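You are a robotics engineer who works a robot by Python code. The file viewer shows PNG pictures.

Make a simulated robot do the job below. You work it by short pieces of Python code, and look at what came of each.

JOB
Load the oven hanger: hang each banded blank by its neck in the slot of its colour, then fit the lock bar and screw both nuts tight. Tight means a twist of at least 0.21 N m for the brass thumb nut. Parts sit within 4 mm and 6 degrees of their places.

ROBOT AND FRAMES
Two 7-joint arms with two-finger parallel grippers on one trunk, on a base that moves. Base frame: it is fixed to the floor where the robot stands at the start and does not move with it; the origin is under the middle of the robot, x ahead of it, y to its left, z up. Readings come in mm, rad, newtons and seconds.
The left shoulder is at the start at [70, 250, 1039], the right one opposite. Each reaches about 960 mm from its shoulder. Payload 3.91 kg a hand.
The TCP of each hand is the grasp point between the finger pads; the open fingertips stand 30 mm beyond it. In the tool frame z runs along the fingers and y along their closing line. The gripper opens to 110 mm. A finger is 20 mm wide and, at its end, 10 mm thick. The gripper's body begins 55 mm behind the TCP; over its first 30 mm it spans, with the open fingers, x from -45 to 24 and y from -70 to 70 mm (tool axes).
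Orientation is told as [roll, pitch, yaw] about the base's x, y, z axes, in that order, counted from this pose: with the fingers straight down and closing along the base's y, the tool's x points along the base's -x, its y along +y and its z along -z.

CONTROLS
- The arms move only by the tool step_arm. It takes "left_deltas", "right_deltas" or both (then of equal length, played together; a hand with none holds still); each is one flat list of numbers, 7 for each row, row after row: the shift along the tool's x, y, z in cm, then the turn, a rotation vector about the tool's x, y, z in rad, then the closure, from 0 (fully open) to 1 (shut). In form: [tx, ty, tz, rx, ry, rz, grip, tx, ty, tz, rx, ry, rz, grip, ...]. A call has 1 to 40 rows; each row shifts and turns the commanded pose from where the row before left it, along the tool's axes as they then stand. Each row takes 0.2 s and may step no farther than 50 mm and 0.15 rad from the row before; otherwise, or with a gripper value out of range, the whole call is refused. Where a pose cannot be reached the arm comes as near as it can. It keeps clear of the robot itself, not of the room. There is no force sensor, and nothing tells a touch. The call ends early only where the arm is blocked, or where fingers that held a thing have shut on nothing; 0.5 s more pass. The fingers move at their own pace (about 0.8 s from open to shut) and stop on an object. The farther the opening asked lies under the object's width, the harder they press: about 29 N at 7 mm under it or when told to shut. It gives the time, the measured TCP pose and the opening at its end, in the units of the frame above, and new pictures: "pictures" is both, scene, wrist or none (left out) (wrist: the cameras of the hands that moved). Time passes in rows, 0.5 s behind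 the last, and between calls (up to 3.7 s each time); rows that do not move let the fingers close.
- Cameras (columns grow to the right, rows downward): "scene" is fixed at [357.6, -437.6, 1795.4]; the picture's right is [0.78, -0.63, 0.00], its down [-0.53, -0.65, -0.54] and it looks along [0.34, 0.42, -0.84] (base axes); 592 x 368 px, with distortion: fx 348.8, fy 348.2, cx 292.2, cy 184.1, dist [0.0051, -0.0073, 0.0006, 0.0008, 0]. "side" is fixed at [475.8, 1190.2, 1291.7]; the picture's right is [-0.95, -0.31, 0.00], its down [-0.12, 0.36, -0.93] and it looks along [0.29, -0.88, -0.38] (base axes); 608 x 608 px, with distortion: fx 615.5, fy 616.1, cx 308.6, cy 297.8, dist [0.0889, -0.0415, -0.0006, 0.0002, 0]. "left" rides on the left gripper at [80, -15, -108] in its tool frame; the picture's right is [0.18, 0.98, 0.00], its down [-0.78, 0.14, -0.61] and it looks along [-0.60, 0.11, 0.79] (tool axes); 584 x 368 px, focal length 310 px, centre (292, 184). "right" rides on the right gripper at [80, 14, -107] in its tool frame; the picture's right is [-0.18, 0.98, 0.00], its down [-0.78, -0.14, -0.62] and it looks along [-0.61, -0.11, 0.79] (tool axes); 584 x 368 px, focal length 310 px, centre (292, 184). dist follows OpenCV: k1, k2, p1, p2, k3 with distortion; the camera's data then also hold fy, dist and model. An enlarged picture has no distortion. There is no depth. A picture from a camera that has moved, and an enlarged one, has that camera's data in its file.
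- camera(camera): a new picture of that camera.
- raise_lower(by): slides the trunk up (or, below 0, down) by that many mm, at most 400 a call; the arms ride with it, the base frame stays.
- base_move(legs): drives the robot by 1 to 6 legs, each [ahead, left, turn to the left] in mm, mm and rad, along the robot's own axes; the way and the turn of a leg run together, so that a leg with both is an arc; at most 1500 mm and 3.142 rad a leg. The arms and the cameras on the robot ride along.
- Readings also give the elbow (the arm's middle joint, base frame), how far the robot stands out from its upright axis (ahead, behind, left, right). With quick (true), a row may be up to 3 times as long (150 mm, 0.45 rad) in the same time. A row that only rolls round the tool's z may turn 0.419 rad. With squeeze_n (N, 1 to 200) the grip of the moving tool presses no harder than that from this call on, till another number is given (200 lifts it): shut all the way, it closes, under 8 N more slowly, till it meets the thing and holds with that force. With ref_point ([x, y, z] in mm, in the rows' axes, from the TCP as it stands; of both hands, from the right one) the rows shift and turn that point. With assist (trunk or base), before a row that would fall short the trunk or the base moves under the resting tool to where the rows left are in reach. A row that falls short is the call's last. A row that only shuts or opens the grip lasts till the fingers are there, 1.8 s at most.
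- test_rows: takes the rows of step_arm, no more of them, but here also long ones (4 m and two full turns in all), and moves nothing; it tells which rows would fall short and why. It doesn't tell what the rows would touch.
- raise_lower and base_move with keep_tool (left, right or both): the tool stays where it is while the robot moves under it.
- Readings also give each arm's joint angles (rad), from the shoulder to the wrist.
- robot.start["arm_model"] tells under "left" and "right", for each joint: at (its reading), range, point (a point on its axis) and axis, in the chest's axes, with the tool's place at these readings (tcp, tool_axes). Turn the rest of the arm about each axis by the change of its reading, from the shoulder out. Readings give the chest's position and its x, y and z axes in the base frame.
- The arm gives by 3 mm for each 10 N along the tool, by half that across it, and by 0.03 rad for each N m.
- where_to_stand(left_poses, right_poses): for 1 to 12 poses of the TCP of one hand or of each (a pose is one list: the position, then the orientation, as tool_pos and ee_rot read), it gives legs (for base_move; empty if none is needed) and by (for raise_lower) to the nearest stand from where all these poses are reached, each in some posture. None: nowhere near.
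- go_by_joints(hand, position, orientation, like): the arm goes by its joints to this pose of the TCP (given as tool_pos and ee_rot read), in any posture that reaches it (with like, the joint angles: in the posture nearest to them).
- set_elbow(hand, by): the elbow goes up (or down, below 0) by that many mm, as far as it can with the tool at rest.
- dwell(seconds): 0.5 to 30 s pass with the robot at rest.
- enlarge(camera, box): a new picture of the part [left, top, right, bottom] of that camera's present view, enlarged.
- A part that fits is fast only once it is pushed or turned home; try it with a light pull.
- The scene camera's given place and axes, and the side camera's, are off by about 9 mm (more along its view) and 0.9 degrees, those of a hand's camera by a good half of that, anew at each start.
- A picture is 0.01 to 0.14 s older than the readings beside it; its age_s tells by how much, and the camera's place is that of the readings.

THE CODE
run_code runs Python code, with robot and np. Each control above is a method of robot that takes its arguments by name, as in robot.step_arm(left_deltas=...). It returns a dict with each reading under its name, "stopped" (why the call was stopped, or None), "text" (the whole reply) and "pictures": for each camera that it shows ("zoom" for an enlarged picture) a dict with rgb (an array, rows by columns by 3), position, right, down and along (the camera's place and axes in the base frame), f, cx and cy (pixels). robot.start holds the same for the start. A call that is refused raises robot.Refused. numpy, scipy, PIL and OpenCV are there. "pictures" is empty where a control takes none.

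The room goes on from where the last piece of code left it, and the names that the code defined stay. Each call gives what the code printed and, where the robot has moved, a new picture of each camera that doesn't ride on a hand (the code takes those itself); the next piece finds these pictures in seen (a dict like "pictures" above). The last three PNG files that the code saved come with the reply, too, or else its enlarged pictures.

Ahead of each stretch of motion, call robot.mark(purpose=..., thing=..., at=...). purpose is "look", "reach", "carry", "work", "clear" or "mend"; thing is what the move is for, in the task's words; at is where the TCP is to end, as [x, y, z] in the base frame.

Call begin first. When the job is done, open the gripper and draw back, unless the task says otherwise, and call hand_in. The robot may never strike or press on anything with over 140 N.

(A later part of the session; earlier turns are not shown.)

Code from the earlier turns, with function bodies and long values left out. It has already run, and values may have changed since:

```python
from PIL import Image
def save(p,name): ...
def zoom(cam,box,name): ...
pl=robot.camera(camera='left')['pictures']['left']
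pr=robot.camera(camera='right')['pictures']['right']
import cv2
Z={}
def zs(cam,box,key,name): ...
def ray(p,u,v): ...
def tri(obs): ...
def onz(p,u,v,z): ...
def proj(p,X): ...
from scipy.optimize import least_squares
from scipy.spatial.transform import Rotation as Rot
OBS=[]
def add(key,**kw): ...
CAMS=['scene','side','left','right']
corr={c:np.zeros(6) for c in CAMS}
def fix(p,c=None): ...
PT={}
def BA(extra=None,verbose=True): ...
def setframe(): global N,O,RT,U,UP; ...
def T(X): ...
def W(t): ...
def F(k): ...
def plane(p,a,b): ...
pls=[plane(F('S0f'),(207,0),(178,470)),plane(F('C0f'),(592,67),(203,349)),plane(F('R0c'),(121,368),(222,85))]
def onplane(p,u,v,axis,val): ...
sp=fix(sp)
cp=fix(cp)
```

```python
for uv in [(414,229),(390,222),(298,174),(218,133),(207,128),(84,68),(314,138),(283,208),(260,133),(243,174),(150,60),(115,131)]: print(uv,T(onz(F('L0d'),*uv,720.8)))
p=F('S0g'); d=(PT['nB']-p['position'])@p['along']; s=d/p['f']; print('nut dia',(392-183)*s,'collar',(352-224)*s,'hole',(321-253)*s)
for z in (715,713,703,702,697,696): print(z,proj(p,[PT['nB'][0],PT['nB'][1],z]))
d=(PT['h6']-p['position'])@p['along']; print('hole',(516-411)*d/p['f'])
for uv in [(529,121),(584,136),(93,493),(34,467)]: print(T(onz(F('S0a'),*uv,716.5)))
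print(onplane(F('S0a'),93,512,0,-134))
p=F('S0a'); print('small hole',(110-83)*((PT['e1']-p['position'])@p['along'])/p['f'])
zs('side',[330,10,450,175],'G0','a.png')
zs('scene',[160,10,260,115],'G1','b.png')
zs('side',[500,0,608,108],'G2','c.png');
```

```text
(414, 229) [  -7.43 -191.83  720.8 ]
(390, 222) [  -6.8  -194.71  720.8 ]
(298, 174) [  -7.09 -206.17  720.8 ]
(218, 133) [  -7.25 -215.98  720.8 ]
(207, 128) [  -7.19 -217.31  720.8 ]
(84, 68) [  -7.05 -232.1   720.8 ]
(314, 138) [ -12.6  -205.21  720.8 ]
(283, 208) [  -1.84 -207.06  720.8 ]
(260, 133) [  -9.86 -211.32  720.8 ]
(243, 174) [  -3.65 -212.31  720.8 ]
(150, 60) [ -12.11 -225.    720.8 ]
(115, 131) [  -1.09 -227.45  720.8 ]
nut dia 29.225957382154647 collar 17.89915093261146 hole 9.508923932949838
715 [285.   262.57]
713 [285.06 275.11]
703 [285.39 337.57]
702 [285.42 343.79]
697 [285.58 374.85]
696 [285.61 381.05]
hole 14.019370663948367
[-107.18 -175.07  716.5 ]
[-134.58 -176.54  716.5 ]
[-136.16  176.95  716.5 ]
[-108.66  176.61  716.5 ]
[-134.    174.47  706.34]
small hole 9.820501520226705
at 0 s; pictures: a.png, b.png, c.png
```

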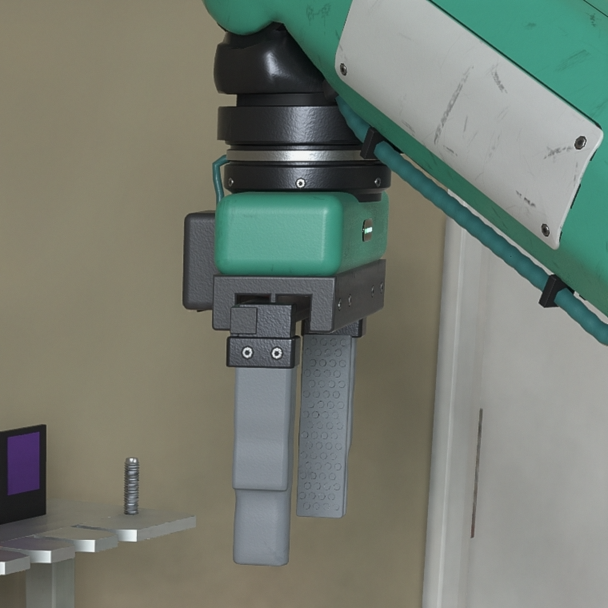

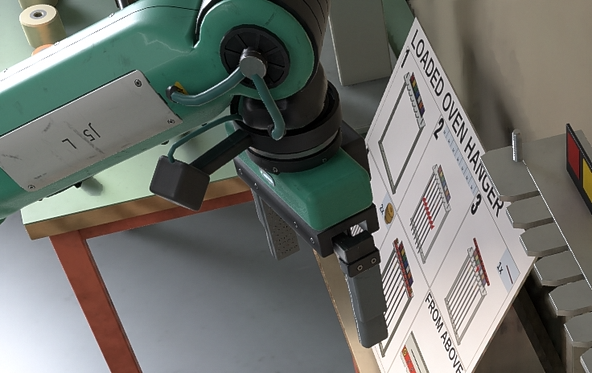

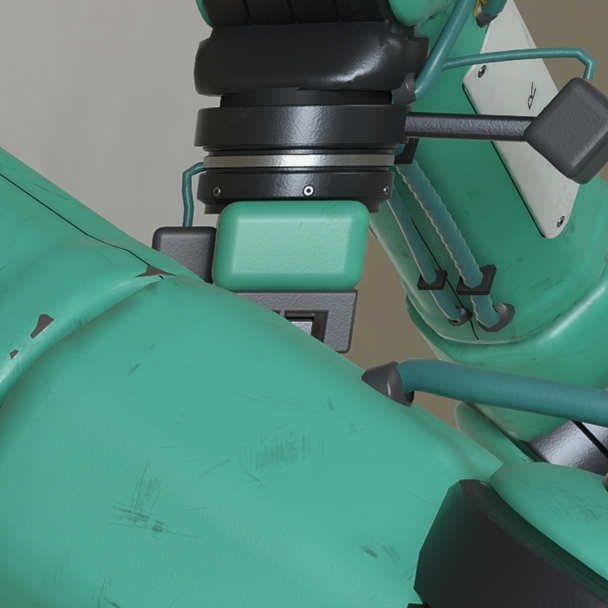

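```python
R0=np.diag([-1.,1,-1])
def eeR(e): return Rot.from_euler('xyz',e).as_matrix()@R0
def Ree(R): return Rot.from_matrix(R@R0.T).as_euler('xyz')
AM=robot.start['arm_model']
def fk(h,q,full=False):
    m=AM[h]; R=np.eye(3); t=np.zeros(3); P=[];A=[]
    for i in range(7):
        p=np.array(m['point'][i]);a=np.array(m['axis'][i]);a=a/np.linalg.norm(a)
        P.append(R@p+t);A.append(R@a)
        Ri=Rot.from_rotvec(a*(q[i]-m['at'][i])).as_matrix()
        t=t+R@(p-Ri@p);R=R@Ri
    x=R@np.array(m['tcp'])+t; Rt=R@np.array(m['tool_axes']).T
    return (x,Rt,np.array(P),np.array(A)) if full else (x,Rt)
def ik(h,x,Rt,q0,w=0.02):
    lo,hi=np.array(AM[h]['range']).T
    q0=np.clip(q0,lo+1e-3,hi-1e-3)
    def r(q):
        a,b=fk(h,q); return np.r_[(a-x)/10,Rot.from_matrix(b@Rt.T).as_rotvec()*20,w*(q-q0),0.02*((q-(lo+hi)/2)/((hi-lo)/2))**5]
    s=least_squares(r,q0,bounds=(lo,hi)); return s.x,np.linalg.norm(s.fun[:6])
def Rz(a): return Rot.from_rotvec([0,0,a]).as_matrix()
def frame(x,z):
    x=np.array(x,float);z=np.array(z,float);z/=np.linalg.norm(z);x=x-z*(x@z);x/=np.linalg.norm(x)
    return RT@np.array([x,np.cross(z,x),z]).T
def interp(a,b,n):
    rv=Rot.from_matrix(a[1].T@b[1]).as_rotvec()
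    return [(a[0]+(b[0]-a[0])*s,a[1]@Rot.from_rotvec(rv*s).as_matrix()) for s in np.arange(1,n+1)/n]
def sim(h,base,head,up,poses,q=None,n=5):
    C=np.array([base[0],base[1],0])+Rz(head)@[5,0,0]+[0,0,1038.7+up]
    q=np.array(AM[h]['at']) if q is None else q; cur=fk(h,q)
    for name,x,R in poses:
        tg=(Rz(head).T@(x-C),Rz(head).T@R); e=0
        for p in interp(cur,tg,n): q,ee=ik(h,p[0],p[1],q); e=max(e,ee)
        cur=tg; el=fk(h,q,True)[2][3]
        print(' ',name,q,round(e,2),'elbow',T(C+Rz(head)@el).round())
def pickpose(a,t,sg=1,b=-342,d=18):
    R=frame([0,sg,0],[np.sin(t),0,-np.cos(t)]); return W([a,b,720.8])-R[:,2]*d,R
def hangpose(b,sg=1,a=0,d=18):
    R=frame([0,0,sg],[1,0,0]); return W([a,b,1114-150])-R[:,2]*d,R
def down(t,ang): return W(t),frame([np.cos(ang),np.sin(ang),0],[0,0,-1])
for h,bT,head in (('left',(-736,-321),-0.61),('right',(-708,-36),0.0)):
  for sg in (1,-1):
    print(h,sg,W([*bT,0]))
    sim(h,W([*bT,0]),head,160,[('pick',*pickpose(-126,0,sg)),('hang',*hangpose(108,sg)),('pickg',*pickpose(53,.5,sg)),('hang',*hangpose(-108,sg)),('bar',*down([-121,0,733],sg*np.pi/2)),('barp',*down([0,0,1160],sg*np.pi/2)),('nut',*down([-70,43,733],np.pi)),('L',*down([0,156,1160],np.pi)),('R',*down([0,-156,1160],np.pi))])
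```

```text
left 1 [41.68 95.33  0.  ]
  pick [ 1.68  0.24 -2.57  1.59 -1.62  0.6  -3.  ] 2.94 elbow [-201. -127. 1228.]
  hang [ 1.6   0.78 -2.57  1.61 -2.86  1.91 -3.  ] 23.38 elbow [-243.   82. 1193.]
  pickg [ 1.56  0.19 -2.57  1.15 -1.89  0.56 -3.  ] 15.75 elbow [-202. -148. 1179.]
  hang [ 1.7   0.51 -2.57  1.85 -2.86  1.95 -3.  ] 17.93 elbow [-208.  -20. 1228.]
  bar [ 1.63  1.03 -2.57  1.8  -2.32  0.65 -3.  ] 12.89 elbow [-298.  164. 1196.]
  barp [ 2.51  0.98 -2.57  1.9  -1.75  1.21 -3.  ] 18.26 elbow [-365.  172. 1377.]
  nut [ 1.31  1.13 -1.97  1.41 -1.58  0.93 -2.56] 12.46 elbow [-328.  190. 1144.]
  L [ 1.98  1.21 -1.75  1.15 -1.52  1.81 -2.93] 0.0 elbow [-355.  212. 1260.]
  R [ 2.01  0.81 -1.89  1.38 -1.28  1.64 -2.34] 0.0 elbow [-270.   95. 1318.]
left -1 [41.68 95.33  0.  ]
  pick [ 1.28  0.51 -1.87  1.48 -1.8   1.12 -0.23] 0.0 elbow [-220.  -24. 1093.]
  hang [ 2.42  2.   -2.57  1.91 -2.86  0.25 -2.17] 7.64 elbow [-585.  279. 1069.]
  pickg [ 1.27  0.4  -1.89  1.13 -2.22  0.9  -0.17] 7.9 elbow [-217.  -66. 1083.]
  hang [ 1.92  0.7  -2.57  1.98 -2.86  1.51 -0.8 ] 8.82 elbow [-243.   59. 1291.]
  bar [ 1.23  1.17 -1.88  1.62 -1.76  0.96 -0.77] 3.98 elbow [-345.  204. 1137.]
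  barp [ 1.95  1.07 -1.74  1.35 -1.43  1.77 -1.01] 0.0 elbow [-318.  175. 1274.]
  nut [ 1.22  1.14 -1.83  1.41 -1.63  0.98 -2.56] 0.0 elbow [-336.  195. 1131.]
  L [ 1.95  1.21 -1.71  1.15 -1.54  1.82 -2.93] 0.0 elbow [-354.  212. 1256.]
  R [ 2.01  0.81 -1.89  1.38 -1.28  1.64 -2.34] 0.0 elbow [-270.   96. 1318.]
right 1 [161.09 355.62   0.  ]
  pick [ 1.26  1.28 -1.95  1.77 -1.83  0.94 -0.65] 0.0 elbow [-319. -566. 1153.]
  hang [ 0.25 -0.33 -0.27  1.65 -1.29 -0.69 -2.23] 4.9 elbow [-497.  -87.  838.]
  pickg [ 1.62  0.96 -2.57  1.49  0.68 -0.42 -3.  ] 0.96 elbow [-230. -476. 1195.]
  hang [ 0.98  0.91 -1.53  2.01 -0.53 -1.49 -1.35] 0.0 elbow [-254. -464. 1055.]
  bar [ 1.68  0.27 -2.57  1.62  1.55 -0.6  -3.  ] 1.74 elbow [-161. -215. 1225.]
  barp [ 1.72  0.6  -1.42  1.57  1.57 -1.77 -3.  ] 9.63 elbow [-172. -335. 1254.]
  nut [ 1.53  0.29 -2.32  1.32 -1.39  0.83 -1.84] 13.1 elbow [-161. -218. 1170.]
  L [ 1.9   0.14 -1.81  0.93 -1.2   1.62 -2.06] 0.0 elbow [-189. -162. 1324.]
  R [ 2.06  0.86 -1.92  1.52 -1.26  1.62 -2.2 ] 0.0 elbow [-232. -443. 1325.]
right -1 [161.09 355.62   0.  ]
  pick [ 1.64  1.13 -2.57  1.91 -2.33  0.73 -3.  ] 6.45 elbow [-271. -527. 1196.]
  hang [ 0.28  0.09 -0.24  1.77 -2.86  0.47 -3.  ] 14.62 elbow [-426. -237.  822.]
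  pickg [ 1.62  0.96 -2.57  1.49 -2.46  0.42 -3.  ] 10.06 elbow [-230. -476. 1195.]
  hang [ 0.03  0.23  0.07  2.04 -2.86  0.53 -3.  ] 8.82 elbow [-498. -325.  811.]
  bar [ 1.68  0.27 -2.57  1.62 -1.59  0.6  -3.  ] 6.06 elbow [-161. -215. 1225.]
  barp [ 1.72  0.6  -1.42  1.57 -1.57  1.77 -3.  ] 9.62 elbow [-172. -335. 1254.]
  nut [ 1.2   0.44 -1.72  1.32 -1.84  1.2  -1.85] 3.28 elbow [-185. -281. 1062.]
  L [ 1.84  0.15 -1.68  0.93 -1.32  1.68 -2.04] 0.0 elbow [-182. -163. 1304.]
  R [ 2.05  0.86 -1.9   1.52 -1.27  1.63 -2.2 ] 0.0 elbow [-232. -444. 1321.]
at 0 s; pictures: none, as the robot has not moved
```

```python
import time
ST=robot.start
def cur(h,s=None):
    s=s or ST; return np.array(s[h+'_tool_pos'],float),eeR(s[h+'_ee_rot'])
def torows(start,poses,grips):
    rows=[];x,R=start
    if np.isscalar(grips): grips=[grips]*len(poses)
    for (x2,R2),g in zip(poses,grips):
        rows+=list(R.T@(x2-x)/10)+list(Rot.from_matrix(R.T@R2).as_rotvec())+[g]; x,R=x2,R2
    return [float(v) for v in rows]
def virt(base,head,up,p):
    return Rz(head).T@(p[0]-np.array([base[0],base[1],up])),Rz(head).T@p[1]
t0=time.time()
b=W([-708,-36,0])
r=robot.test_rows(right_deltas=torows(cur('right'),[virt(b,0,0,p) for p in (pickpose(-126,0),hangpose(0))],0))
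print(r,time.time()-t0)
r=robot.test_rows(right_deltas=torows(cur('right'),[virt(b,0,0,p) for p in (pickpose(-126,0),)],0))
print(r,time.time()-t0)
```

```text
{'stopped': None, 'text': 'right hand would fall short: row 2 (row 2: joint 5 at its end (1 is at the shoulder); short by 128.0 mm and 0.628 rad; another posture of the arm reaches the last pose; with assist the robot looks for a place from which the rows are in reach)', 'right hand would fall short': 'row 2 (row 2: joint 5 at its end (1 is at the shoulder); short by 128.0 mm and 0.628 rad; another posture of the arm reaches the last pose; with assist the robot looks for a place from which the rows are in reach)', 'pictures': {}} 0.25893187522888184
{'stopped': None, 'text': 'every row is in reach', 'every row is in reach': '', 'pictures': {}} 0.31316661834716797
at 0 s; pictures: scene, side
```

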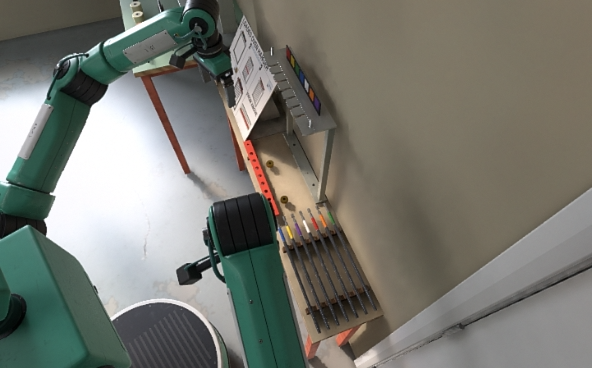

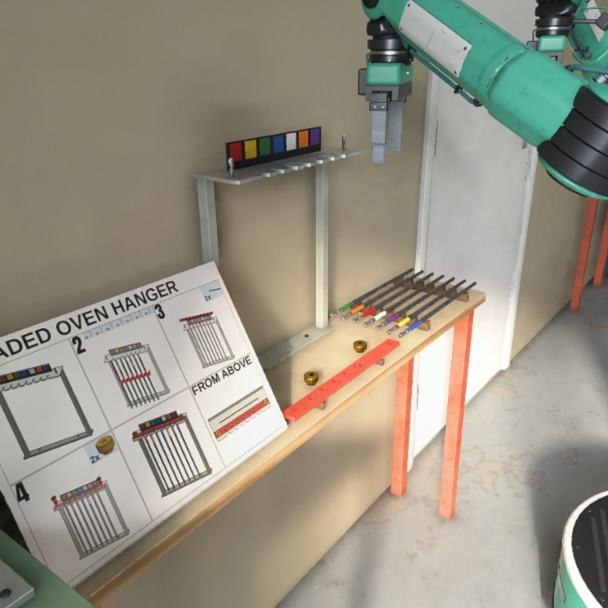

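```python
def Ry(a): return Rot.from_rotvec([0,a,0]).as_matrix()
def pickpose(a,t,sg=1,phi=0,b=-342,d=18):
    R=frame([0,sg,0],[np.sin(t),0,-np.cos(t)])@Ry(-sg*phi); return W([a,b,720.8])-R[:,2]*d,R
def hangpose(b,sg=1,phi=0,a=0,d=18,psi=0):
    R=frame([0,0,sg],[np.cos(psi),np.sin(psi),0])@Ry(-sg*phi); return W([a,b,1112-150])-R[:,2]*d,R
print(RT.T@hangpose(0,1,.3)[1][:,2],RT.T@hangpose(0,-1,.3)[1][:,2], T([0,0,0]))
def tst(h,bT,head,up,poses):
    b=W([*bT,0])
    try: return robot.test_rows(**{h+'_deltas':torows(cur(h),[virt(b,head,up,p) for p in poses],0)})['text'][:130]
    except robot.Refused as e: return str(e)
for h,bT,head in (('left',(-744,-425),0),('left',(-640,-425),0),('left',(-640,-425),-0.33),('right',(-708,-200),0.0)):
  for up in (-200,0,150):
    for sg,phi in ((1,0),(1,0.3),(-1,0.5)):
        p0=pickpose(-126,0,sg,phi)
        pre=[]
        if h=='left' and sg==1: pre=[down([-200,-200,900],-np.pi/2),down([-200,-300,850],0)]
        print(h,bT,head,up,sg,phi,tst(h,bT,head,up,pre+[p0,hangpose(0,sg,phi,-100),hangpose(108,sg,phi,-70),hangpose(108,sg,phi),pickpose(53,.5,sg,phi),hangpose(-108,sg,phi,-70),hangpose(-108,sg,phi)]))
```

```text
[ 0.96  0.   -0.3 ] [ 0.96  0.   -0.3 ] [-744.31 -424.71    0.  ]
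left (-744, -425) 0 -200 1 0 every row is in reach
left (-744, -425) 0 -200 1 0.3 every row is in reach
left (-744, -425) 0 -200 -1 0.5 every row is in reach
left (-744, -425) 0 0 1 0 left hand would fall short: row 4, 5, 6, 7, 8, 9 (row 4: joint 3, 5 at its end (1 is at the shoulder); short by 96.0 mm and 0.506 
left (-744, -425) 0 0 1 0.3 every row is in reach
left (-744, -425) 0 0 -1 0.5 every row is in reach
left (-744, -425) 0 150 1 0 left hand would fall short: row 4, 5, 6, 7, 8, 9 (row 4: joint 3, 5 at its end (1 is at the shoulder); short by 127.0 mm and 0.663
left (-744, -425) 0 150 1 0.3 left hand would fall short: row 4, 5, 7, 8, 9 (row 4: joint 5 at its end (1 is at the shoulder); short by 77.0 mm and 0.401 rad; a
left (-744, -425) 0 150 -1 0.5 left hand would fall short: row 5 (row 5: the arm is stretched; short by 39.0 mm and 0.14 rad; another posture of the arm reaches 
left (-640, -425) 0 -200 1 0 every row is in reach
left (-640, -425) 0 -200 1 0.3 every row is in reach
left (-640, -425) 0 -200 -1 0.5 every row is in reach
left (-640, -425) 0 0 1 0 left hand would fall short: row 4, 5, 6, 7, 8, 9 (row 4: joint 3, 5 at its end (1 is at the shoulder); short by 106.0 mm and 0.559
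left (-640, -425) 0 0 1 0.3 every row is in reach
left (-640, -425) 0 0 -1 0.5 every row is in reach
left (-640, -425) 0 150 1 0 left hand would fall short: row 4, 5, 6, 7, 8, 9 (row 4: joint 3, 5 at its end (1 is at the shoulder); short by 146.0 mm and 0.733
left (-640, -425) 0 150 1 0.3 left hand would fall short: row 4, 5, 6, 8, 9 (row 4: joint 5 at its end (1 is at the shoulder); short by 105.0 mm and 0.559 rad; 
left (-640, -425) 0 150 -1 0.5 left hand would fall short: row 6 (row 6: joint 5 at its end (1 is at the shoulder); short by 6.0 mm and 0.035 rad; another postur
left (-640, -425) -0.33 -200 1 0 every row is in reach
left (-640, -425) -0.33 -200 1 0.3 every row is in reach
left (-640, -425) -0.33 -200 -1 0.5 every row is in reach
left (-640, -425) -0.33 0 1 0 left hand would fall short: row 4, 5, 6, 7, 8, 9 (row 4: joint 3, 4, 5 at its end (1 is at the shoulder); short by 122.0 mm and 0.
left (-640, -425) -0.33 0 1 0.3 every row is in reach
left (-640, -425) -0.33 0 -1 0.5 every row is in reach
left (-640, -425) -0.33 150 1 0 left hand would fall short: row 4, 5, 6, 7, 8, 9 (row 4: joint 3, 5 at its end (1 is at the shoulder); short by 167.0 mm and 0.855
left (-640, -425) -0.33 150 1 0.3 left hand would fall short: row 4, 5, 6, 8, 9 (row 4: joint 5 at its end (1 is at the shoulder); short by 132.0 mm and 0.681 rad; 
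left (-640, -425) -0.33 150 -1 0.5 left hand would fall short: row 2, 6, 7 (row 2: joint 5 at its end (1 is at the shoulder); short by 35.0 mm and 0.192 rad; another
right (-708, -200) 0.0 -200 1 0 every row is in reach
right (-708, -200) 0.0 -200 1 0.3 every row is in reach
right (-708, -200) 0.0 -200 -1 0.5 right hand would fall short: row 1, 2, 5, 6 (row 1: joint 6, 7 at its end (1 is at the shoulder); short by 70.0 mm and 0.349 rad; 
right (-708, -200) 0.0 0 1 0 every row is in reach
right (-708, -200) 0.0 0 1 0.3 every row is in reach
right (-708, -200) 0.0 0 -1 0.5 right hand would fall short: row 1, 2, 5 (row 1: joint 7 at its end (1 is at the shoulder); short by 102.0 mm and 0.297 rad; anoth
right (-708, -200) 0.0 150 1 0 right hand would fall short: row 2, 3, 6, 7 (row 2: joint 5 at its end (1 is at the shoulder); short by 214.0 mm and 1.1 rad; anot
right (-708, -200) 0.0 150 1 0.3 every row is in reach
right (-708, -200) 0.0 150 -1 0.5 right hand would fall short: row 1, 2 (row 1: joint 7 at its end (1 is at the shoulder); short by 110.0 mm and 0.244 rad; another
at 0 s; pictures: scene, side
```

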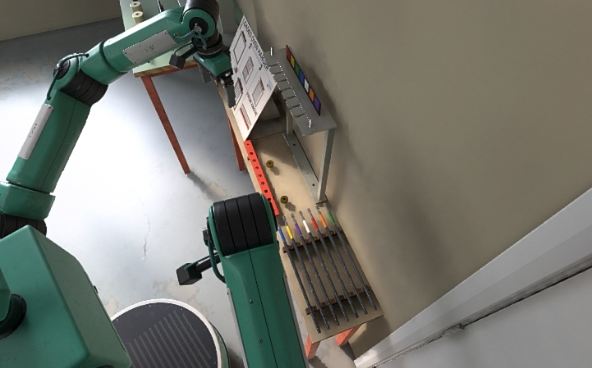

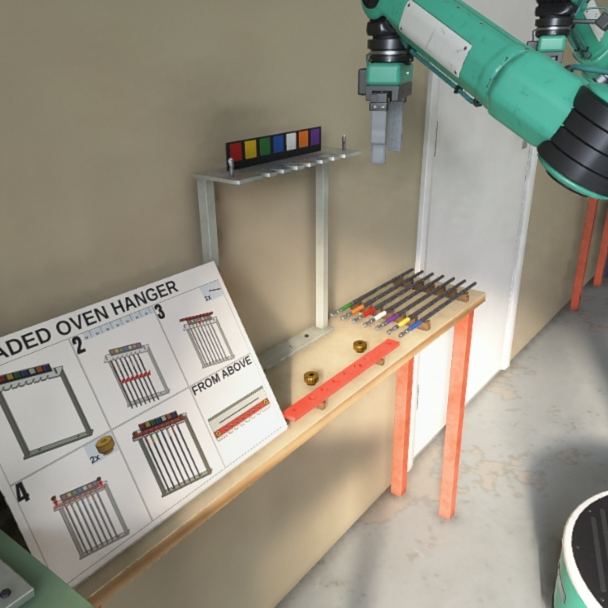

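```python
pr['cam']='right';pl['cam']='left'
def totool(p,pose):
    x,R=pose;q=dict(p);q['position']=R.T@(p['position']-x)
    for k in('right','down','along'): q[k]=R.T@p[k]
    return q
q=totool(pr,cur('right'));print(q['position'],q['right'],q['down'],q['along'])
for uv in [(88,259),(516,208)]: print('body',onz(q,*uv,-55))
for uv in [(190,143),(203,168),(408,106),(408,143),(425,101),(175,143)]: print('tip',onz(q,*uv,30))
for uv in [(84,253),(540,200)]: print('bracket',onz(q,*uv,-45))
print('green table',T(onz(cp,135,75,720)),T(onz(cp,187,173,0)))
q=totool(F('G0'),cur('left'))
for X in ([10,55,30],[-10,65,30],[10,65,30],[10,-55,30],[-10,-55,30],[0,0,-135],[0,0,-190]): print(X,proj(q,X))
zs('right',[130,110,250,186],'R0f1','a.png')
zs('right',[370,85,490,161],'R0f2','b.png')
zs('side',[360,115,420,175],'G3','c.png');
```

```text
[  80.51   12.5  -109.42] [-0.18  0.98 -0.  ] [-0.77 -0.14 -0.62] [-0.61 -0.11  0.79]
body [ 22.89 -54.78 -55.  ]
body [ 21.88  56.14 -55.  ]
tip [  9.07 -53.82  30.  ]
tip [ -7.17 -52.77  30.  ]
tip [ 9.7  56.26 30.  ]
tip [-11.16  57.25  30.  ]
tip [10.83 64.05 30.  ]
tip [ 10.46 -61.45  30.  ]
bracket [ 15.27 -66.67 -45.  ]
bracket [ 13.08  69.9  -45.  ]
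green table [-486.34  719.39  720.  ] [-446.55  656.15    0.  ]
[10, 55, 30] [283.87 556.86]
[-10, 65, 30] [227.55 558.63]
[10, 65, 30] [278.54 561.27]
[10, -55, 30] [336.33 513.38]
[-10, -55, 30] [290.35 511.29]
[0, 0, -135] [305.5   96.32]
[0, 0, -190] [312.16 -63.19]
at 0 s; pictures: a.png, b.png, c.png
```

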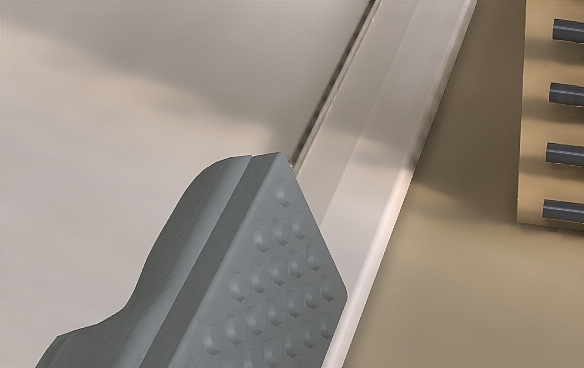

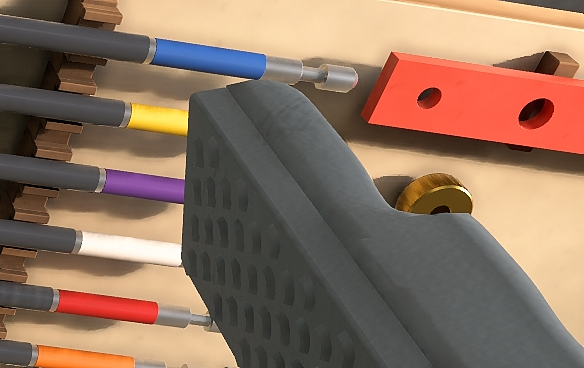

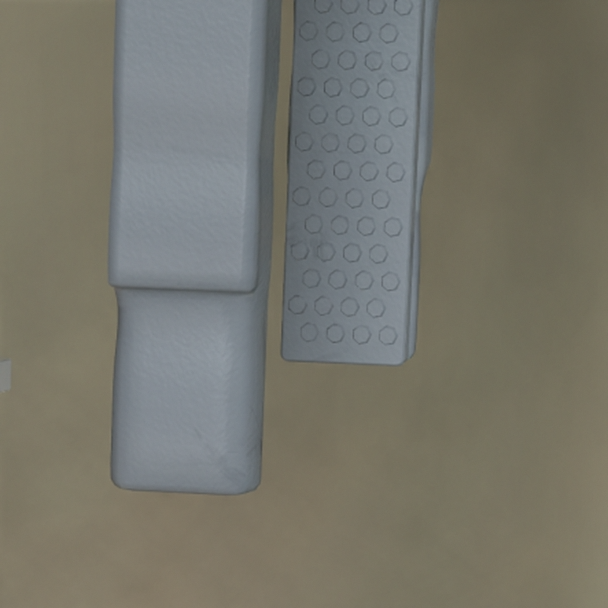

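```python
from scipy.interpolate import PchipInterpolator
from scipy.ndimage import gaussian_filter1d
PHI=0.3; GD=150.; DD=19.
ORDER=['blue','yellow','purple','white','red','orange','green']
SLOT={c:36.17*(3-i) for i,c in enumerate(['red','yellow','green','blue','white','orange','purple'])}
BA_={c:-127.0+30.05*i for i,c in enumerate(ORDER)}
TILT=dict(blue=0.15,yellow=0.15,purple=0.15,white=0.15,red=0.15,orange=0.27,green=0.52)
def sh(p,t): return p[0]+RT@np.array(t,float),p[1]
def back(p,d): return p[0]-p[1][:,2]*d,p[1]
def path(keys,v=40.,w=0.125,blend=0.9,ease=2.5):
    # polyline through key poses with rounded corners and eased ends; one pose per 0.2 s row
    X=[keys[0][0]];Q=[Rot.from_matrix(keys[0][1]).as_quat()];res=20
    for a,b in zip(keys[:-1],keys[1:]):
        vv=b[2] if len(b)>2 else v
        L=max(np.linalg.norm(b[0]-a[0])/vv,Rot.from_matrix(a[1].T@b[1]).magnitude()/w)
        for x,R in interp(a,b,max(1,int(np.ceil(L*res)))):
            q=Rot.from_matrix(R).as_quat(); X.append(x);Q.append(q if q@Q[-1]>0 else -q)
    D=np.c_[X,Q];n=len(D)-1
    k=int(ease*res); pad=np.r_[[D[0]]*k,D,[D[-1]]*k]
    ker=np.hanning(k+3)[1:-1];ker/=ker.sum()
    D=np.array([np.convolve(pad[:,j],ker,'valid') for j in range(7)]).T
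    m=int(np.ceil((len(D)-1)/res)); out=[]
    for s in np.linspace(0,len(D)-1,m+1)[1:]:
        i=min(int(s),len(D)-2);d=D[i]+(D[i+1]-D[i])*(s-i); out.append((d[:3],Rot.from_quat(d[3:]).as_matrix()))
    return out
def boxpts(lo,hi,st=8):
    g=[np.linspace(a,b,max(2,int((b-a)/st)+1)) for a,b in zip(lo,hi)]
    P=np.stack(np.meshgrid(*g),-1).reshape(-1,3); return P[((P==lo)|(P==hi)).any(1)]
def handpts(gap):
    h=gap/2;B=[([-24,-56,-103],[24,56,-55]),([-45,-25,-95],[-24,25,-55]),([-38,-38,-160],[38,38,-103]),([-48,-48,-235],[48,48,-160]),([72,-8,-145],[115,38,-100])]
    for s in(1,-1):
        for t,z0,z1 in((10,0,30),(15,-55,0)): B.append(([-10,min(s*h,s*(h+t)),z0],[10,max(s*h,s*(h+t)),z1]))
    return np.vstack([boxpts(np.array(a,float),np.array(b,float)) for a,b in B])
AX=Ry(PHI)@np.array([1.,0,0])
def blankpts(): return np.array([[0,0,DD]+AX*s for s in np.linspace(GD-384,GD,60)])
BOX=dict(wall=([80,-2000,0],[200,2000,3000]),table=([-152,-591,660],[78,700,697]),plate=([-30.5,-177,1092],[64,177,1098]),board=([33,-129,1098],[38,129,1144]),postR=([42,-167,697],[62,-145,1092]),postL=([42,145,697],[62,167,1092]),foot=([34,-177,697],[68,177,704]),bar=([-136,-177,697],[-107,177,716.5]),nA=([-85,-139,697],[-55,-109,715]),nB=([-83,28,697],[-53,58,715]),sR=([-4,-160,1098],[4,-152,1126]),sL=([-4,152,1098],[4,160,1126]))
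for i in range(10): BOX['poster%d'%i]=([-140+16*i,178,697+26*i],[78,620,697+26*(i+1)+3])
def clear(poses,pts,boxes,r=0,lim=25):
    out={}
    for i,(x,R) in enumerate(poses):
        P=(pts@R.T+x-O)@RT
        for n,(lo,hi) in boxes.items():
            d=np.linalg.norm(np.maximum(0,np.maximum(np.array(lo)-P,P-np.array(hi))),axis=1).min()-r
            if d<lim and (n not in out or d<out[n][0]): out[n]=(round(float(d),1),i)
    return out
def world(c):
    B=dict(BOX);k=ORDER.index(c)
    for d in ORDER[k+1:]: B[d]=([BA_[d]-6,-576,715],[BA_[d]+6,-192,727])
    for d in ORDER[:k]: B[d]=([-6,SLOT[d]-6,728],[6,SLOT[d]+6,1112])
    return B
def mix(a,b,s): return a[1]@Rot.from_rotvec(Rot.from_matrix(a[1].T@b[1]).as_rotvec()*s).as_matrix()
def carrykeys(c,p0,pre):
    t=TILT[c];a0=T(p0[0])[0]
    k1=sh(p0,[-45*np.sin(t),0,45*np.cos(t)])
    tp=T(pre[0])
    k2=(W([min(a0-30,-95),-325,835]),mix(p0,pre,0.17))
    k3=(W([-165,-325+(tp[1]+325)*0.55,955]),mix(p0,pre,0.65))
    k4=sh(pre,[-45,0,4])
    return [p0,(*k1,25.),k2,k3,k4,(*pre,25.)]
BT=(-690,-100)
for c in ORDER:
    p0=pickpose(BA_[c],TILT[c],1,PHI,d=DD);pre=hangpose(SLOT[c],1,PHI,-42,d=DD)
    ks=carrykeys(c,p0,pre);P=path(ks)
    print(c,len(P),'hand',clear(P,handpts(20),world(c)),'blank',clear(P[3:],blankpts(),world(c),6))
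    print('   ',tst('right',BT,0,0,[p0]+P+[hangpose(SLOT[c],1,PHI,3,d=DD)]))
for b in (156,-156):
    for th in (215,225,235):
        print(b,th,tst('right',BT,0,250,[down([0,b,1160],np.radians(x)) for x in (150,62,150,th)]))
print(tst('right',BT,0,250,[down([-121,0,735],np.pi/2),down([0,0,1160],np.pi/2),down([-68,43,733],2.6),down([0,156,1160],2.6),down([-70,-124,733],2.6)]))
print(W([*BT,0]))
```

```text
blue 23 hand {'table': (9.5, 0), 'yellow': (3.0, 0)} blank {'bar': (6.0, 14), 'plate': (5.5, 19)}
    every row is in reach
yellow 23 hand {'table': (9.5, 0), 'purple': (3.0, 0)} blank {'bar': (6.0, 14), 'nB': (12.1, 16), 'plate': (5.5, 19)}
    every row is in reach
purple 23 hand {'table': (9.5, 0), 'white': (3.0, 0)} blank {'bar': (6.0, 14), 'nA': (8.5, 17), 'plate': (5.5, 19)}
    right hand would fall short: row 14, 15, 16, 17, 18 (row 14: joint 4 at its end (1 is at the shoulder); short by 16.0 mm and 0.087
white 23 hand {'table': (9.5, 0), 'red': (3.0, 0), 'blue': (24.7, 22)} blank {'bar': (6.0, 14), 'plate': (5.5, 19)}
    right hand would fall short: row 15 (row 15: joint 4 at its end (1 is at the shoulder); short by 11.0 mm and 0.07 rad; another pos
red 23 hand {'table': (9.5, 0), 'orange': (3.0, 0), 'yellow': (24.7, 22)} blank {'bar': (6.0, 14), 'nB': (24.0, 15), 'plate': (5.5, 19)}
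    every row is in reach
orange 22 hand {'wall': (20.4, 0), 'table': (7.7, 0), 'postR': (22.7, 0), 'green': (1.8, 0), 'purple': (24.7, 21), 'white': (24.7, 21)} blank {'bar': (6.2, 13), 'nA': (23.1, 14), 'plate': (5.5, 18)}
    right hand would fall short: row 13, 14, 15, 16 (row 13: joint 4 at its end (1 is at the shoulder); short by 8.0 mm and 0.035 rad;
green 22 hand {'wall': (3.7, 0), 'table': (4.0, 0), 'postR': (23.6, 0), 'blue': (24.7, 21), 'yellow': (24.7, 21)} blank {'bar': (6.5, 13), 'nB': (8.6, 16), 'plate': (5.5, 18)}
    every row is in reach
156 215 every row is in reach
156 225 every row is in reach
156 235 every row is in reach
-156 215 every row is in reach
-156 225 every row is in reach
-156 235 every row is in reach
every row is in reach
[157.24 289.25   0.  ]
at 0 s; pictures: scene, side
```

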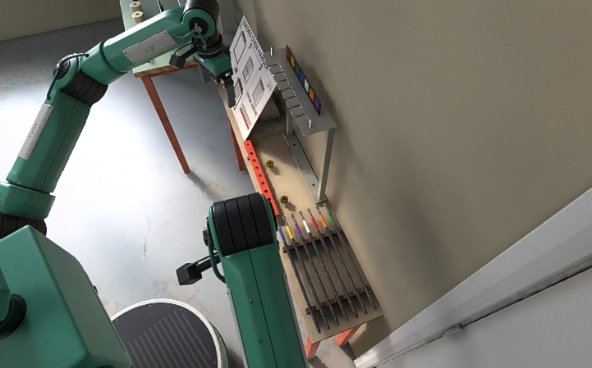

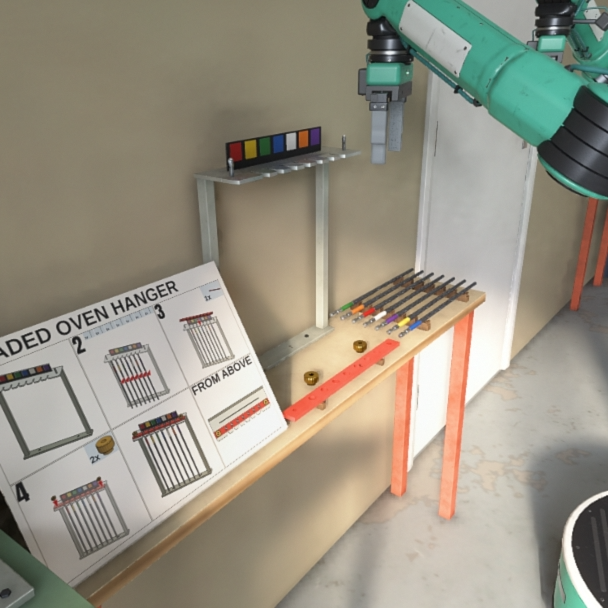

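```python
def carrykeys(c,p0,pre):
    t=TILT[c];a0=T(p0[0])[0]
    k1=sh(p0,[-45*np.sin(t),0,45*np.cos(t)])
    tp=T(pre[0])
    k2=(W([min(a0-15,-90),-330,850]),mix(p0,pre,0.17))
    k3=(W([-130,-330+(tp[1]+330)*0.6,985]),mix(p0,pre,0.65))
    k4=sh(pre,[-40,0,22])
    return [p0,(*k1,25.),k2,k3,k4,(*pre,25.)]
BT=(-722,-95)
for c in ORDER:
    p0=pickpose(BA_[c],TILT[c],1,PHI,d=DD);pre=hangpose(SLOT[c],1,PHI,-44,d=DD)
    ks=carrykeys(c,p0,pre);P=path(ks)
    print(c,len(P),'hand',clear(P,handpts(20),world(c)),'blank',clear(P[3:],blankpts(),world(c),6))
    print('   ',tst('right',BT,0,0,[p0]+P+[hangpose(SLOT[c],1,PHI,3,d=DD)]))
for b in (156,-156):
    for th in (235,245):
        print(b,th,tst('right',BT,0,250,[down([0,b,1170],np.radians(x)) for x in (150,62,150,th)]))
print(W([*BT,0]))
```

```text
blue 23 hand {'table': (9.5, 0), 'yellow': (3.0, 0)} blank {'plate': (7.5, 19)}
    every row is in reach
yellow 23 hand {'table': (9.5, 0), 'purple': (3.0, 0)} blank {'plate': (7.5, 19), 'nB': (15.3, 18)}
    every row is in reach
purple 23 hand {'table': (9.5, 0), 'white': (3.0, 0)} blank {'plate': (7.5, 19), 'nA': (10.8, 18)}
    every row is in reach
white 23 hand {'table': (9.5, 0), 'red': (3.0, 0)} blank {'plate': (7.5, 19)}
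    every row is in reach
red 23 hand {'table': (9.5, 0), 'orange': (3.0, 0)} blank {'plate': (7.5, 19)}
    every row is in reach
orange 23 hand {'wall': (20.3, 0), 'table': (7.4, 0), 'postR': (22.7, 0), 'green': (1.7, 0)} blank {'plate': (7.5, 19)}
    every row is in reach
green 22 hand {'wall': (3.7, 0), 'table': (4.1, 0), 'postR': (23.6, 0)} blank {'plate': (7.5, 18), 'nB': (9.7, 17)}
    every row is in reach
156 235 right hand would fall short: row 4 (row 4: joint 7 at its end (1 is at the shoulder); short by 1.0 mm and 0.07 rad; another postur
156 245 right hand would fall short: row 4 (row 4: joint 7 at its end (1 is at the shoulder); short by 0.0 mm and 0.244 rad; another postu
-156 235 right hand would fall short: row 4 (row 4: joint 7 at its end (1 is at the shoulder); short by 2.0 mm and 0.052 rad; another postu
-156 245 right hand would fall short: row 4 (row 4: joint 7 at its end (1 is at the shoulder); short by 0.0 mm and 0.244 rad; another postu
[128.62 304.41   0.  ]
at 0 s; pictures: scene, side
```

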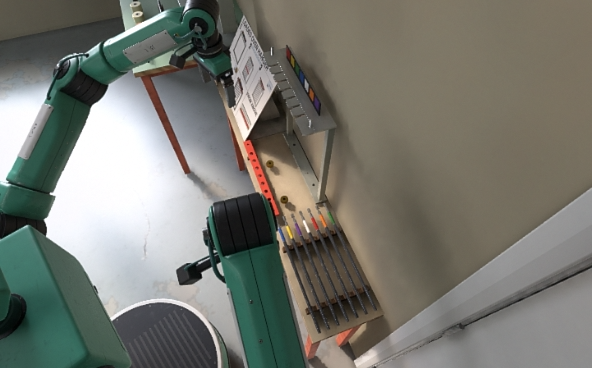

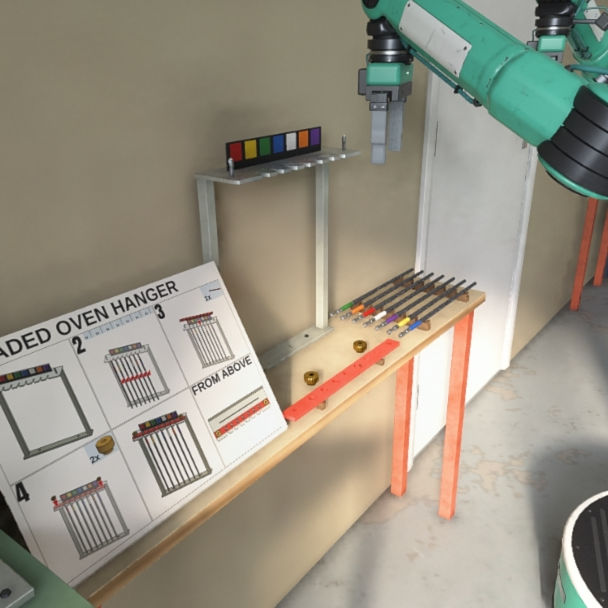

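```python
robot.mark(purpose='reach',thing='blue banded blank',at=[570,68,1190])
ST=robot.base_move(legs=[[129,304,0]])
print(ST['text'])
pl1=robot.camera(camera='left')['pictures']['left'];pl1['cam']='left'
pr1=robot.camera(camera='right')['pictures']['right'];pr1['cam']='right'
save(pl1,'a.png'); save(pr1,'b.png')
print(totool(pl1,cur('left'))['position'],totool(pr1,cur('right'))['position'])
```

```text
time_s: 6.4
left_tool_pos: [763.4, 488.4, 1161.0]
left_ee_rot: [0.001, 0.0, 0.007]
left_finger_gap: 110.1
left_joint angles: [2.007, 0.534, -1.466, 1.157, -1.34, 2.012, -2.445]
left_elbow: [491.2, 686.5, 1190.1]
right_tool_pos: [544.7, 11.5, 1190.1]
right_ee_rot: [0.0, 0.002, 0.006]
right_finger_gap: 109.9
right_joint angles: [2.227, 0.836, -1.445, 1.827, -0.939, 2.011, -1.974]
right_elbow: [397.2, -286.3, 1213.9]
trunk travel left (down, up): [-474.0, 466.0]
robot x, y, heading: [101.8, 248.2, 0.001]
stands out: [721.0, 290.0, 513.0, 609.0]
chest position: [106.1, 245.9, 1038.8]
chest axes: [[1.0, 0.0056, -0.0039], [-0.0056, 1.0, 0.0002], [0.0039, -0.0002, 1.0]]
stopped in leg 1: the robot was blocked (the scanner: something stands in the base's way); the commanded pose is now the measured one
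[  79.61  -15.04 -106.22] [  79.84   13.98 -108.74]
at 6 s; pictures: scene, side, a.png, b.png
```

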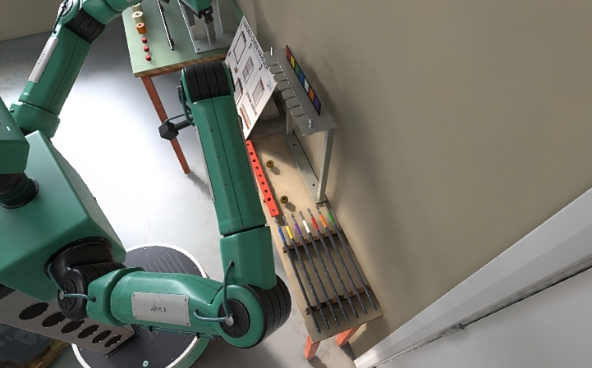

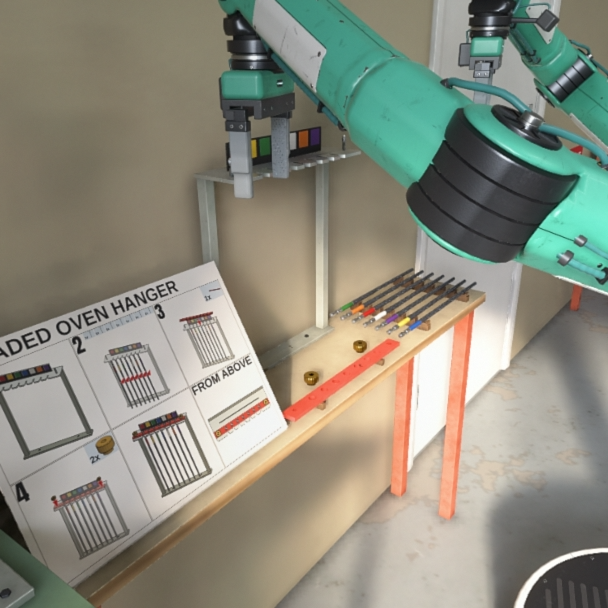

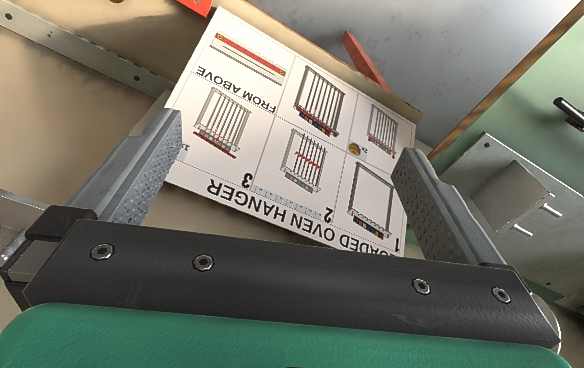

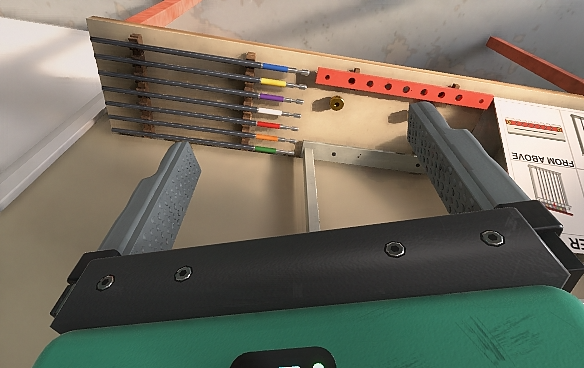

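```python
print(T([101.8,248.2,0]))
def test(h,poses): 
    return robot.test_rows(**{h+'_deltas':torows(cur(h),poses,0)})['text'][:260]
for c in ORDER:
    p0=pickpose(BA_[c],TILT[c],1,PHI,d=DD);pre=hangpose(SLOT[c],1,PHI,-44,d=DD)
    P=path(carrykeys(c,p0,pre))
    print(c,test('right',[p0]+P+[hangpose(SLOT[c],1,PHI,3,d=DD)]))
zs('right',[235,50,415,164],'R1a','a.png')
zs('right',[75,20,255,140],'R1b','b.png')
zs('right',[370,50,500,132],'R1c','c.png');
for k in('R1a','R1b','R1c'):
    print(k,{n:proj(F(k),X).round().tolist() for n,X in PT.items() if (np.abs(proj(F(k),X)-[292,184])<[292,184]).all()})
```

```text
[-729.02 -156.88    0.  ]
blue every row is in reach
yellow every row is in reach
purple every row is in reach
white every row is in reach
red every row is in reach
orange every row is in reach
green every row is in reach
R1a {'H_blue': [242.0, 74.0], 'H_green': [192.0, 335.0], 'H_orange': [198.0, 298.0], 'H_purple': [221.0, 170.0], 'H_red': [205.0, 257.0], 'H_white': [213.0, 215.0], 'H_yellow': [231.0, 122.0], 'b1': [321.0, 339.0], 'e0': [301.0, 90.0], 'h1': [379.0, 101.0], 'h2': [439.0, 111.0], 'h3': [497.0, 120.0], 'h4': [555.0, 129.0], 'nA': [331.0, 178.0]}
R1b {'t_blue': [68.0, 60.0], 't_green': [132.0, 338.0], 't_orange': [122.0, 298.0], 't_purple': [91.0, 162.0], 't_red': [113.0, 255.0], 't_white': [102.0, 210.0], 't_yellow': [80.0, 111.0]}
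R1c {'e1': [501.0, 232.0], 'h2': [2.0, 154.0], 'h3': [84.0, 166.0], 'h4': [164.0, 179.0], 'h5': [244.0, 192.0], 'h6': [322.0, 204.0], 'h7': [401.0, 216.0], 'nB': [207.0, 303.0]}
at 6 s; pictures: scene, side, a.png, b.png, c.png
```

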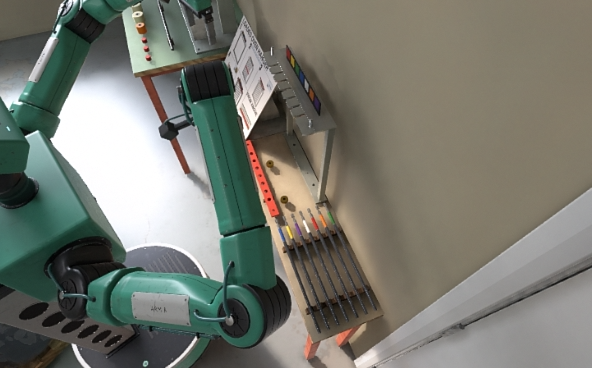

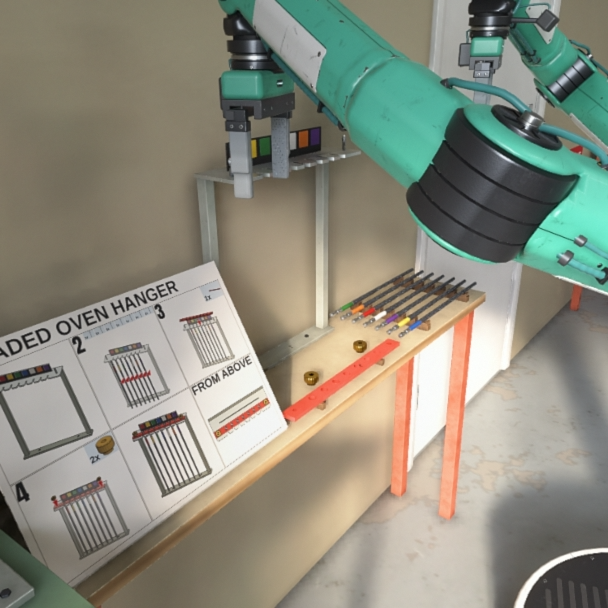

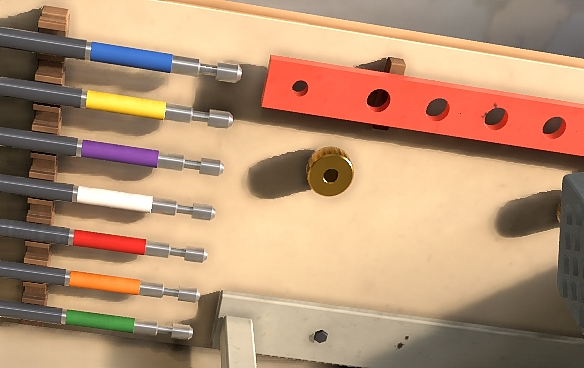

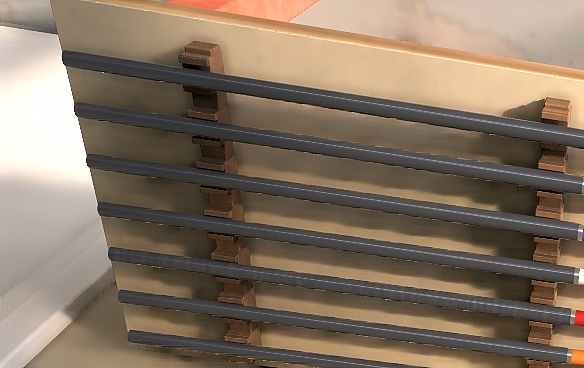

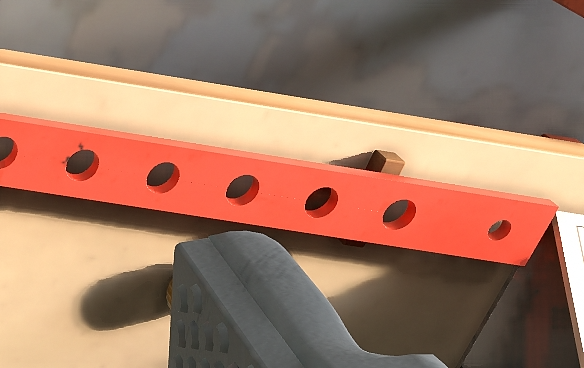

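```python
add('R1a',H_blue=(241,73),H_yellow=(232,120),H_purple=(223,168),H_white=(215,212),H_red=(207,255),H_orange=(200,296),H_green=(193,333),b1=(321,337),e0=(300,88),h1=(378,100),h2=(437,109),h3=(496,118),h4=(554,127),nA=(331,176))
add('R1c',h3=(82,164),h4=(163,177),h5=(242,190),h6=(321,202),h7=(399,214),e1=(499,230))
BA(verbose=False); setframe()
for n in ['H_'+c for c in ORDER]+['t_blue','t_green','sLb','sRb']: print(n,T(PT[n]))
CMD={'right':cur('right'),'left':cur('left')}
LOG=[]
def G(mm): return float(1-mm/110.)
def run(h,poses,grips,**kw):
    global ST
    if np.isscalar(grips): grips=[grips]*len(poses)
    rows=torows(CMD[h],poses,grips)
    ST=robot.step_arm(**{h+'_deltas':rows},pictures='wrist',**kw)
    CMD[h]=poses[-1][:2] if not ST['stopped'] else cur(h)
    rep(h)
def rep(h):
    x,R=cur(h); p=ST['pictures'].get(h)
    LOG.append((h,CMD[h],(x,R),None if p is None else {k:v for k,v in p.items() if k!='rgb'}))
    print('t',ST['time_s'],'stopped',ST['stopped'],'T',T(x),'err',RT.T@(x-CMD[h][0]),'rot err mrad',1000*RT.T@Rot.from_matrix(R@CMD[h][1].T).as_rotvec(),'gap',ST[h+'_finger_gap'],'q',ST[h+'_joint angles'],'chest z',ST['chest position'][2])
    if p is not None:
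        p['cam']=h; print('  cam err',RT.T@(p['position']-CMD[h][0]-CMD[h][1]@np.array([80,14,-107] if h=='right' else [80,-15,-108])))
    ex=[l for l in ST['text'].split('\n') if not l.startswith(('time_s','left_','right_','trunk tr','robot x','stands','chest'))]
    if ex: print(ex)
c='blue'
p0=pickpose(BA_[c],TILT[c],1,PHI,d=DD)
P=path([CMD['right'],back(p0,90),(*back(p0,40),25.)])
print(len(P),clear(P,handpts(110),world(c)),test('right',P))
robot.mark(purpose='reach',thing='blue banded blank',at=p0[0].tolist())
run('right',P,G(20))
save(ST['pictures']['right'],'a.png')
zs('side',[370,240,470,340],'S2','b.png');
```

```text
scene [ 1.48 -3.37 14.04] [-0.63  0.16  0.18] sd [4.12 4.54 3.52] [0.23 0.21 0.16]
side [5.53 2.48 0.61] [-0.04 -0.23  0.07] sd [3.95 4.51 3.32] [0.21 0.17 0.22]
left [ 0.29 -1.36  0.04] [0.19 0.1  0.  ] sd [2.3  2.76 3.1 ] [0.29 0.22 0.14]
right [-0.42  2.63 -1.7 ] [-0.19 -0.53 -0.05] sd [2.24 3.26 3.2 ] [0.28 0.2  0.09]
H_blue [-126.36 -192.53  722.33]
H_yellow [ -97.89 -193.47  721.7 ]
H_purple [ -67.73 -193.69  721.69]
H_white [ -37.64 -193.67  721.3 ]
H_red [  -7.64 -193.92  721.41]
H_orange [  22.93 -193.49  721.37]
H_green [  52.64 -193.34  721.09]
t_blue [-125.52 -577.75  722.36]
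t_green [  53.4  -577.49  722.27]
sLb [   0.09  155.13 1097.19]
sRb [  -0.15 -155.78 1098.43]
21 {} every row is in reach
t 11.4 stopped None T [-136.52 -323.17  778.2 ] err [-1.1   1.39  1.67] rot err mrad [-1.43  0.93  2.77] gap 19.9 q [1.792, 1.011, -2.063, 2.061, -1.815, 1.517, -0.147] chest z 1036.2
  cam err [-0.17  0.51  1.78]
["right joints allow a turn about the tool's z of: [3.142, -2.793]"]
at 11 s; pictures: scene, side, a.png, b.png
```

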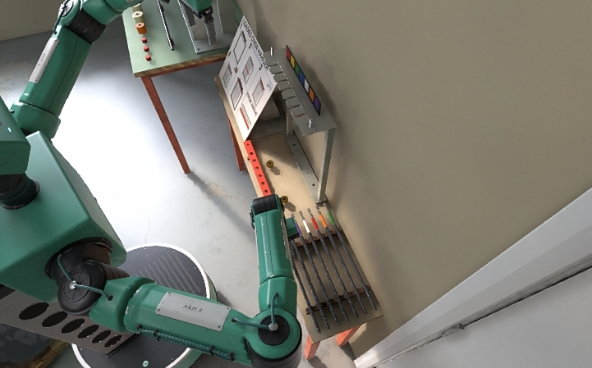

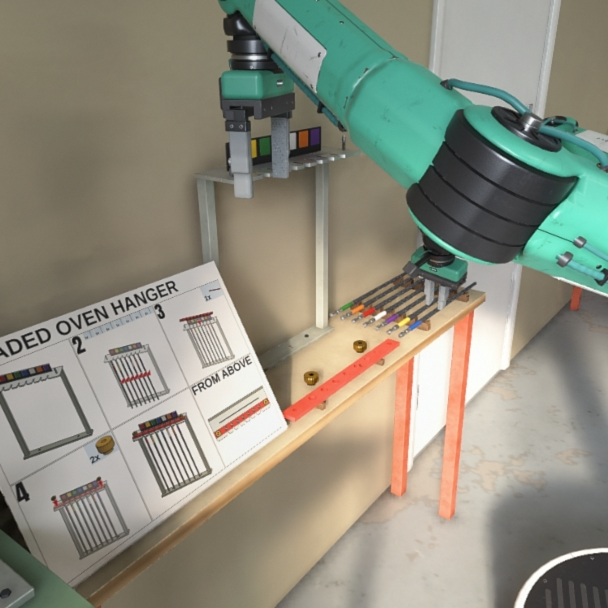

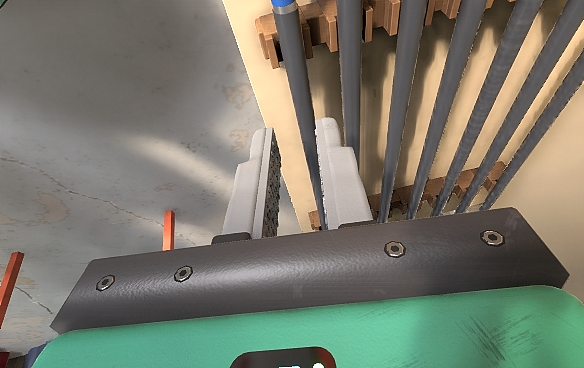

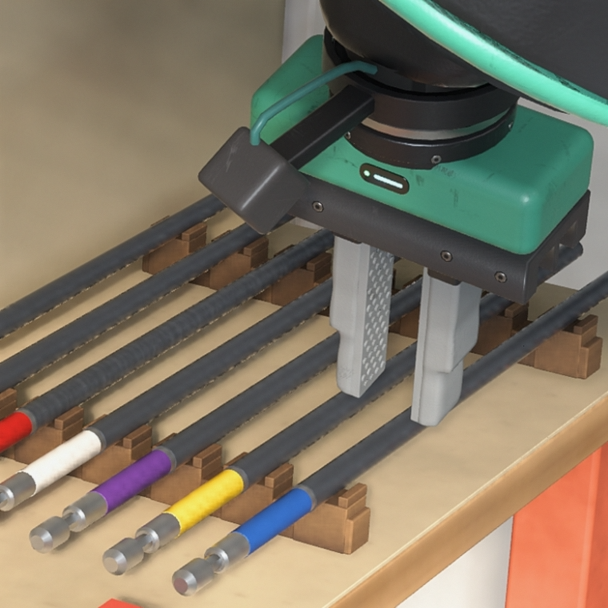

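```python
def overlay(p,name,lines=(),pts=(),sc=1):
    q=fix(p); im=cv2.resize(np.ascontiguousarray(p['rgb']).astype(np.uint8),None,fx=sc,fy=sc,interpolation=cv2.INTER_CUBIC)
    def px(X): return tuple(int(round(((v+.5)*sc-.5)*16)) for v in proj(q,X))
    for L in lines:
        for a,b in zip(L[:-1],L[1:]):
            if min((a-q['position'])@q['along'],(b-q['position'])@q['along'])>5: cv2.line(im,px(a),px(b),(255,0,255),1,cv2.LINE_AA,4)
    for X in pts: cv2.circle(im,px(X),32,(0,255,255),1,cv2.LINE_AA,4)
    Image.fromarray(im).save(name)
def fingerlines(pose,gap):
    x,R=pose
    return [[x+R@np.array(v) for v in ([10,s*gap/2,0],[10,s*gap/2,30],[-10,s*gap/2,30],[-10,s*gap/2,0])] for s in(1,-1)]
bl=[[PT['H_'+c]+(PT['t_'+c]-PT['H_'+c])*s for s in np.linspace(0,1,9)] for c in ORDER]
ring=[PT['H_'+c]-U*91 for c in ORDER]
overlay(ST['pictures']['right'],'a.png',bl+fingerlines(cur('right'),20),ring,2)
overlay(Z['S2'],'b.png',bl+fingerlines(cur('right'),20),ring,2)
zs('right',[240,100,350,170],'R2f','c.png');overlay(Z['R2f'],'c.png',bl+fingerlines(cur('right'),20),ring,2)
print(Z['R2f']['position'],ST['pictures']['right']['position'])
```

```text
[645.   -2.  858.1] [645.   -2.  858.1]
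at 11 s; pictures: a.png, b.png, c.png
```

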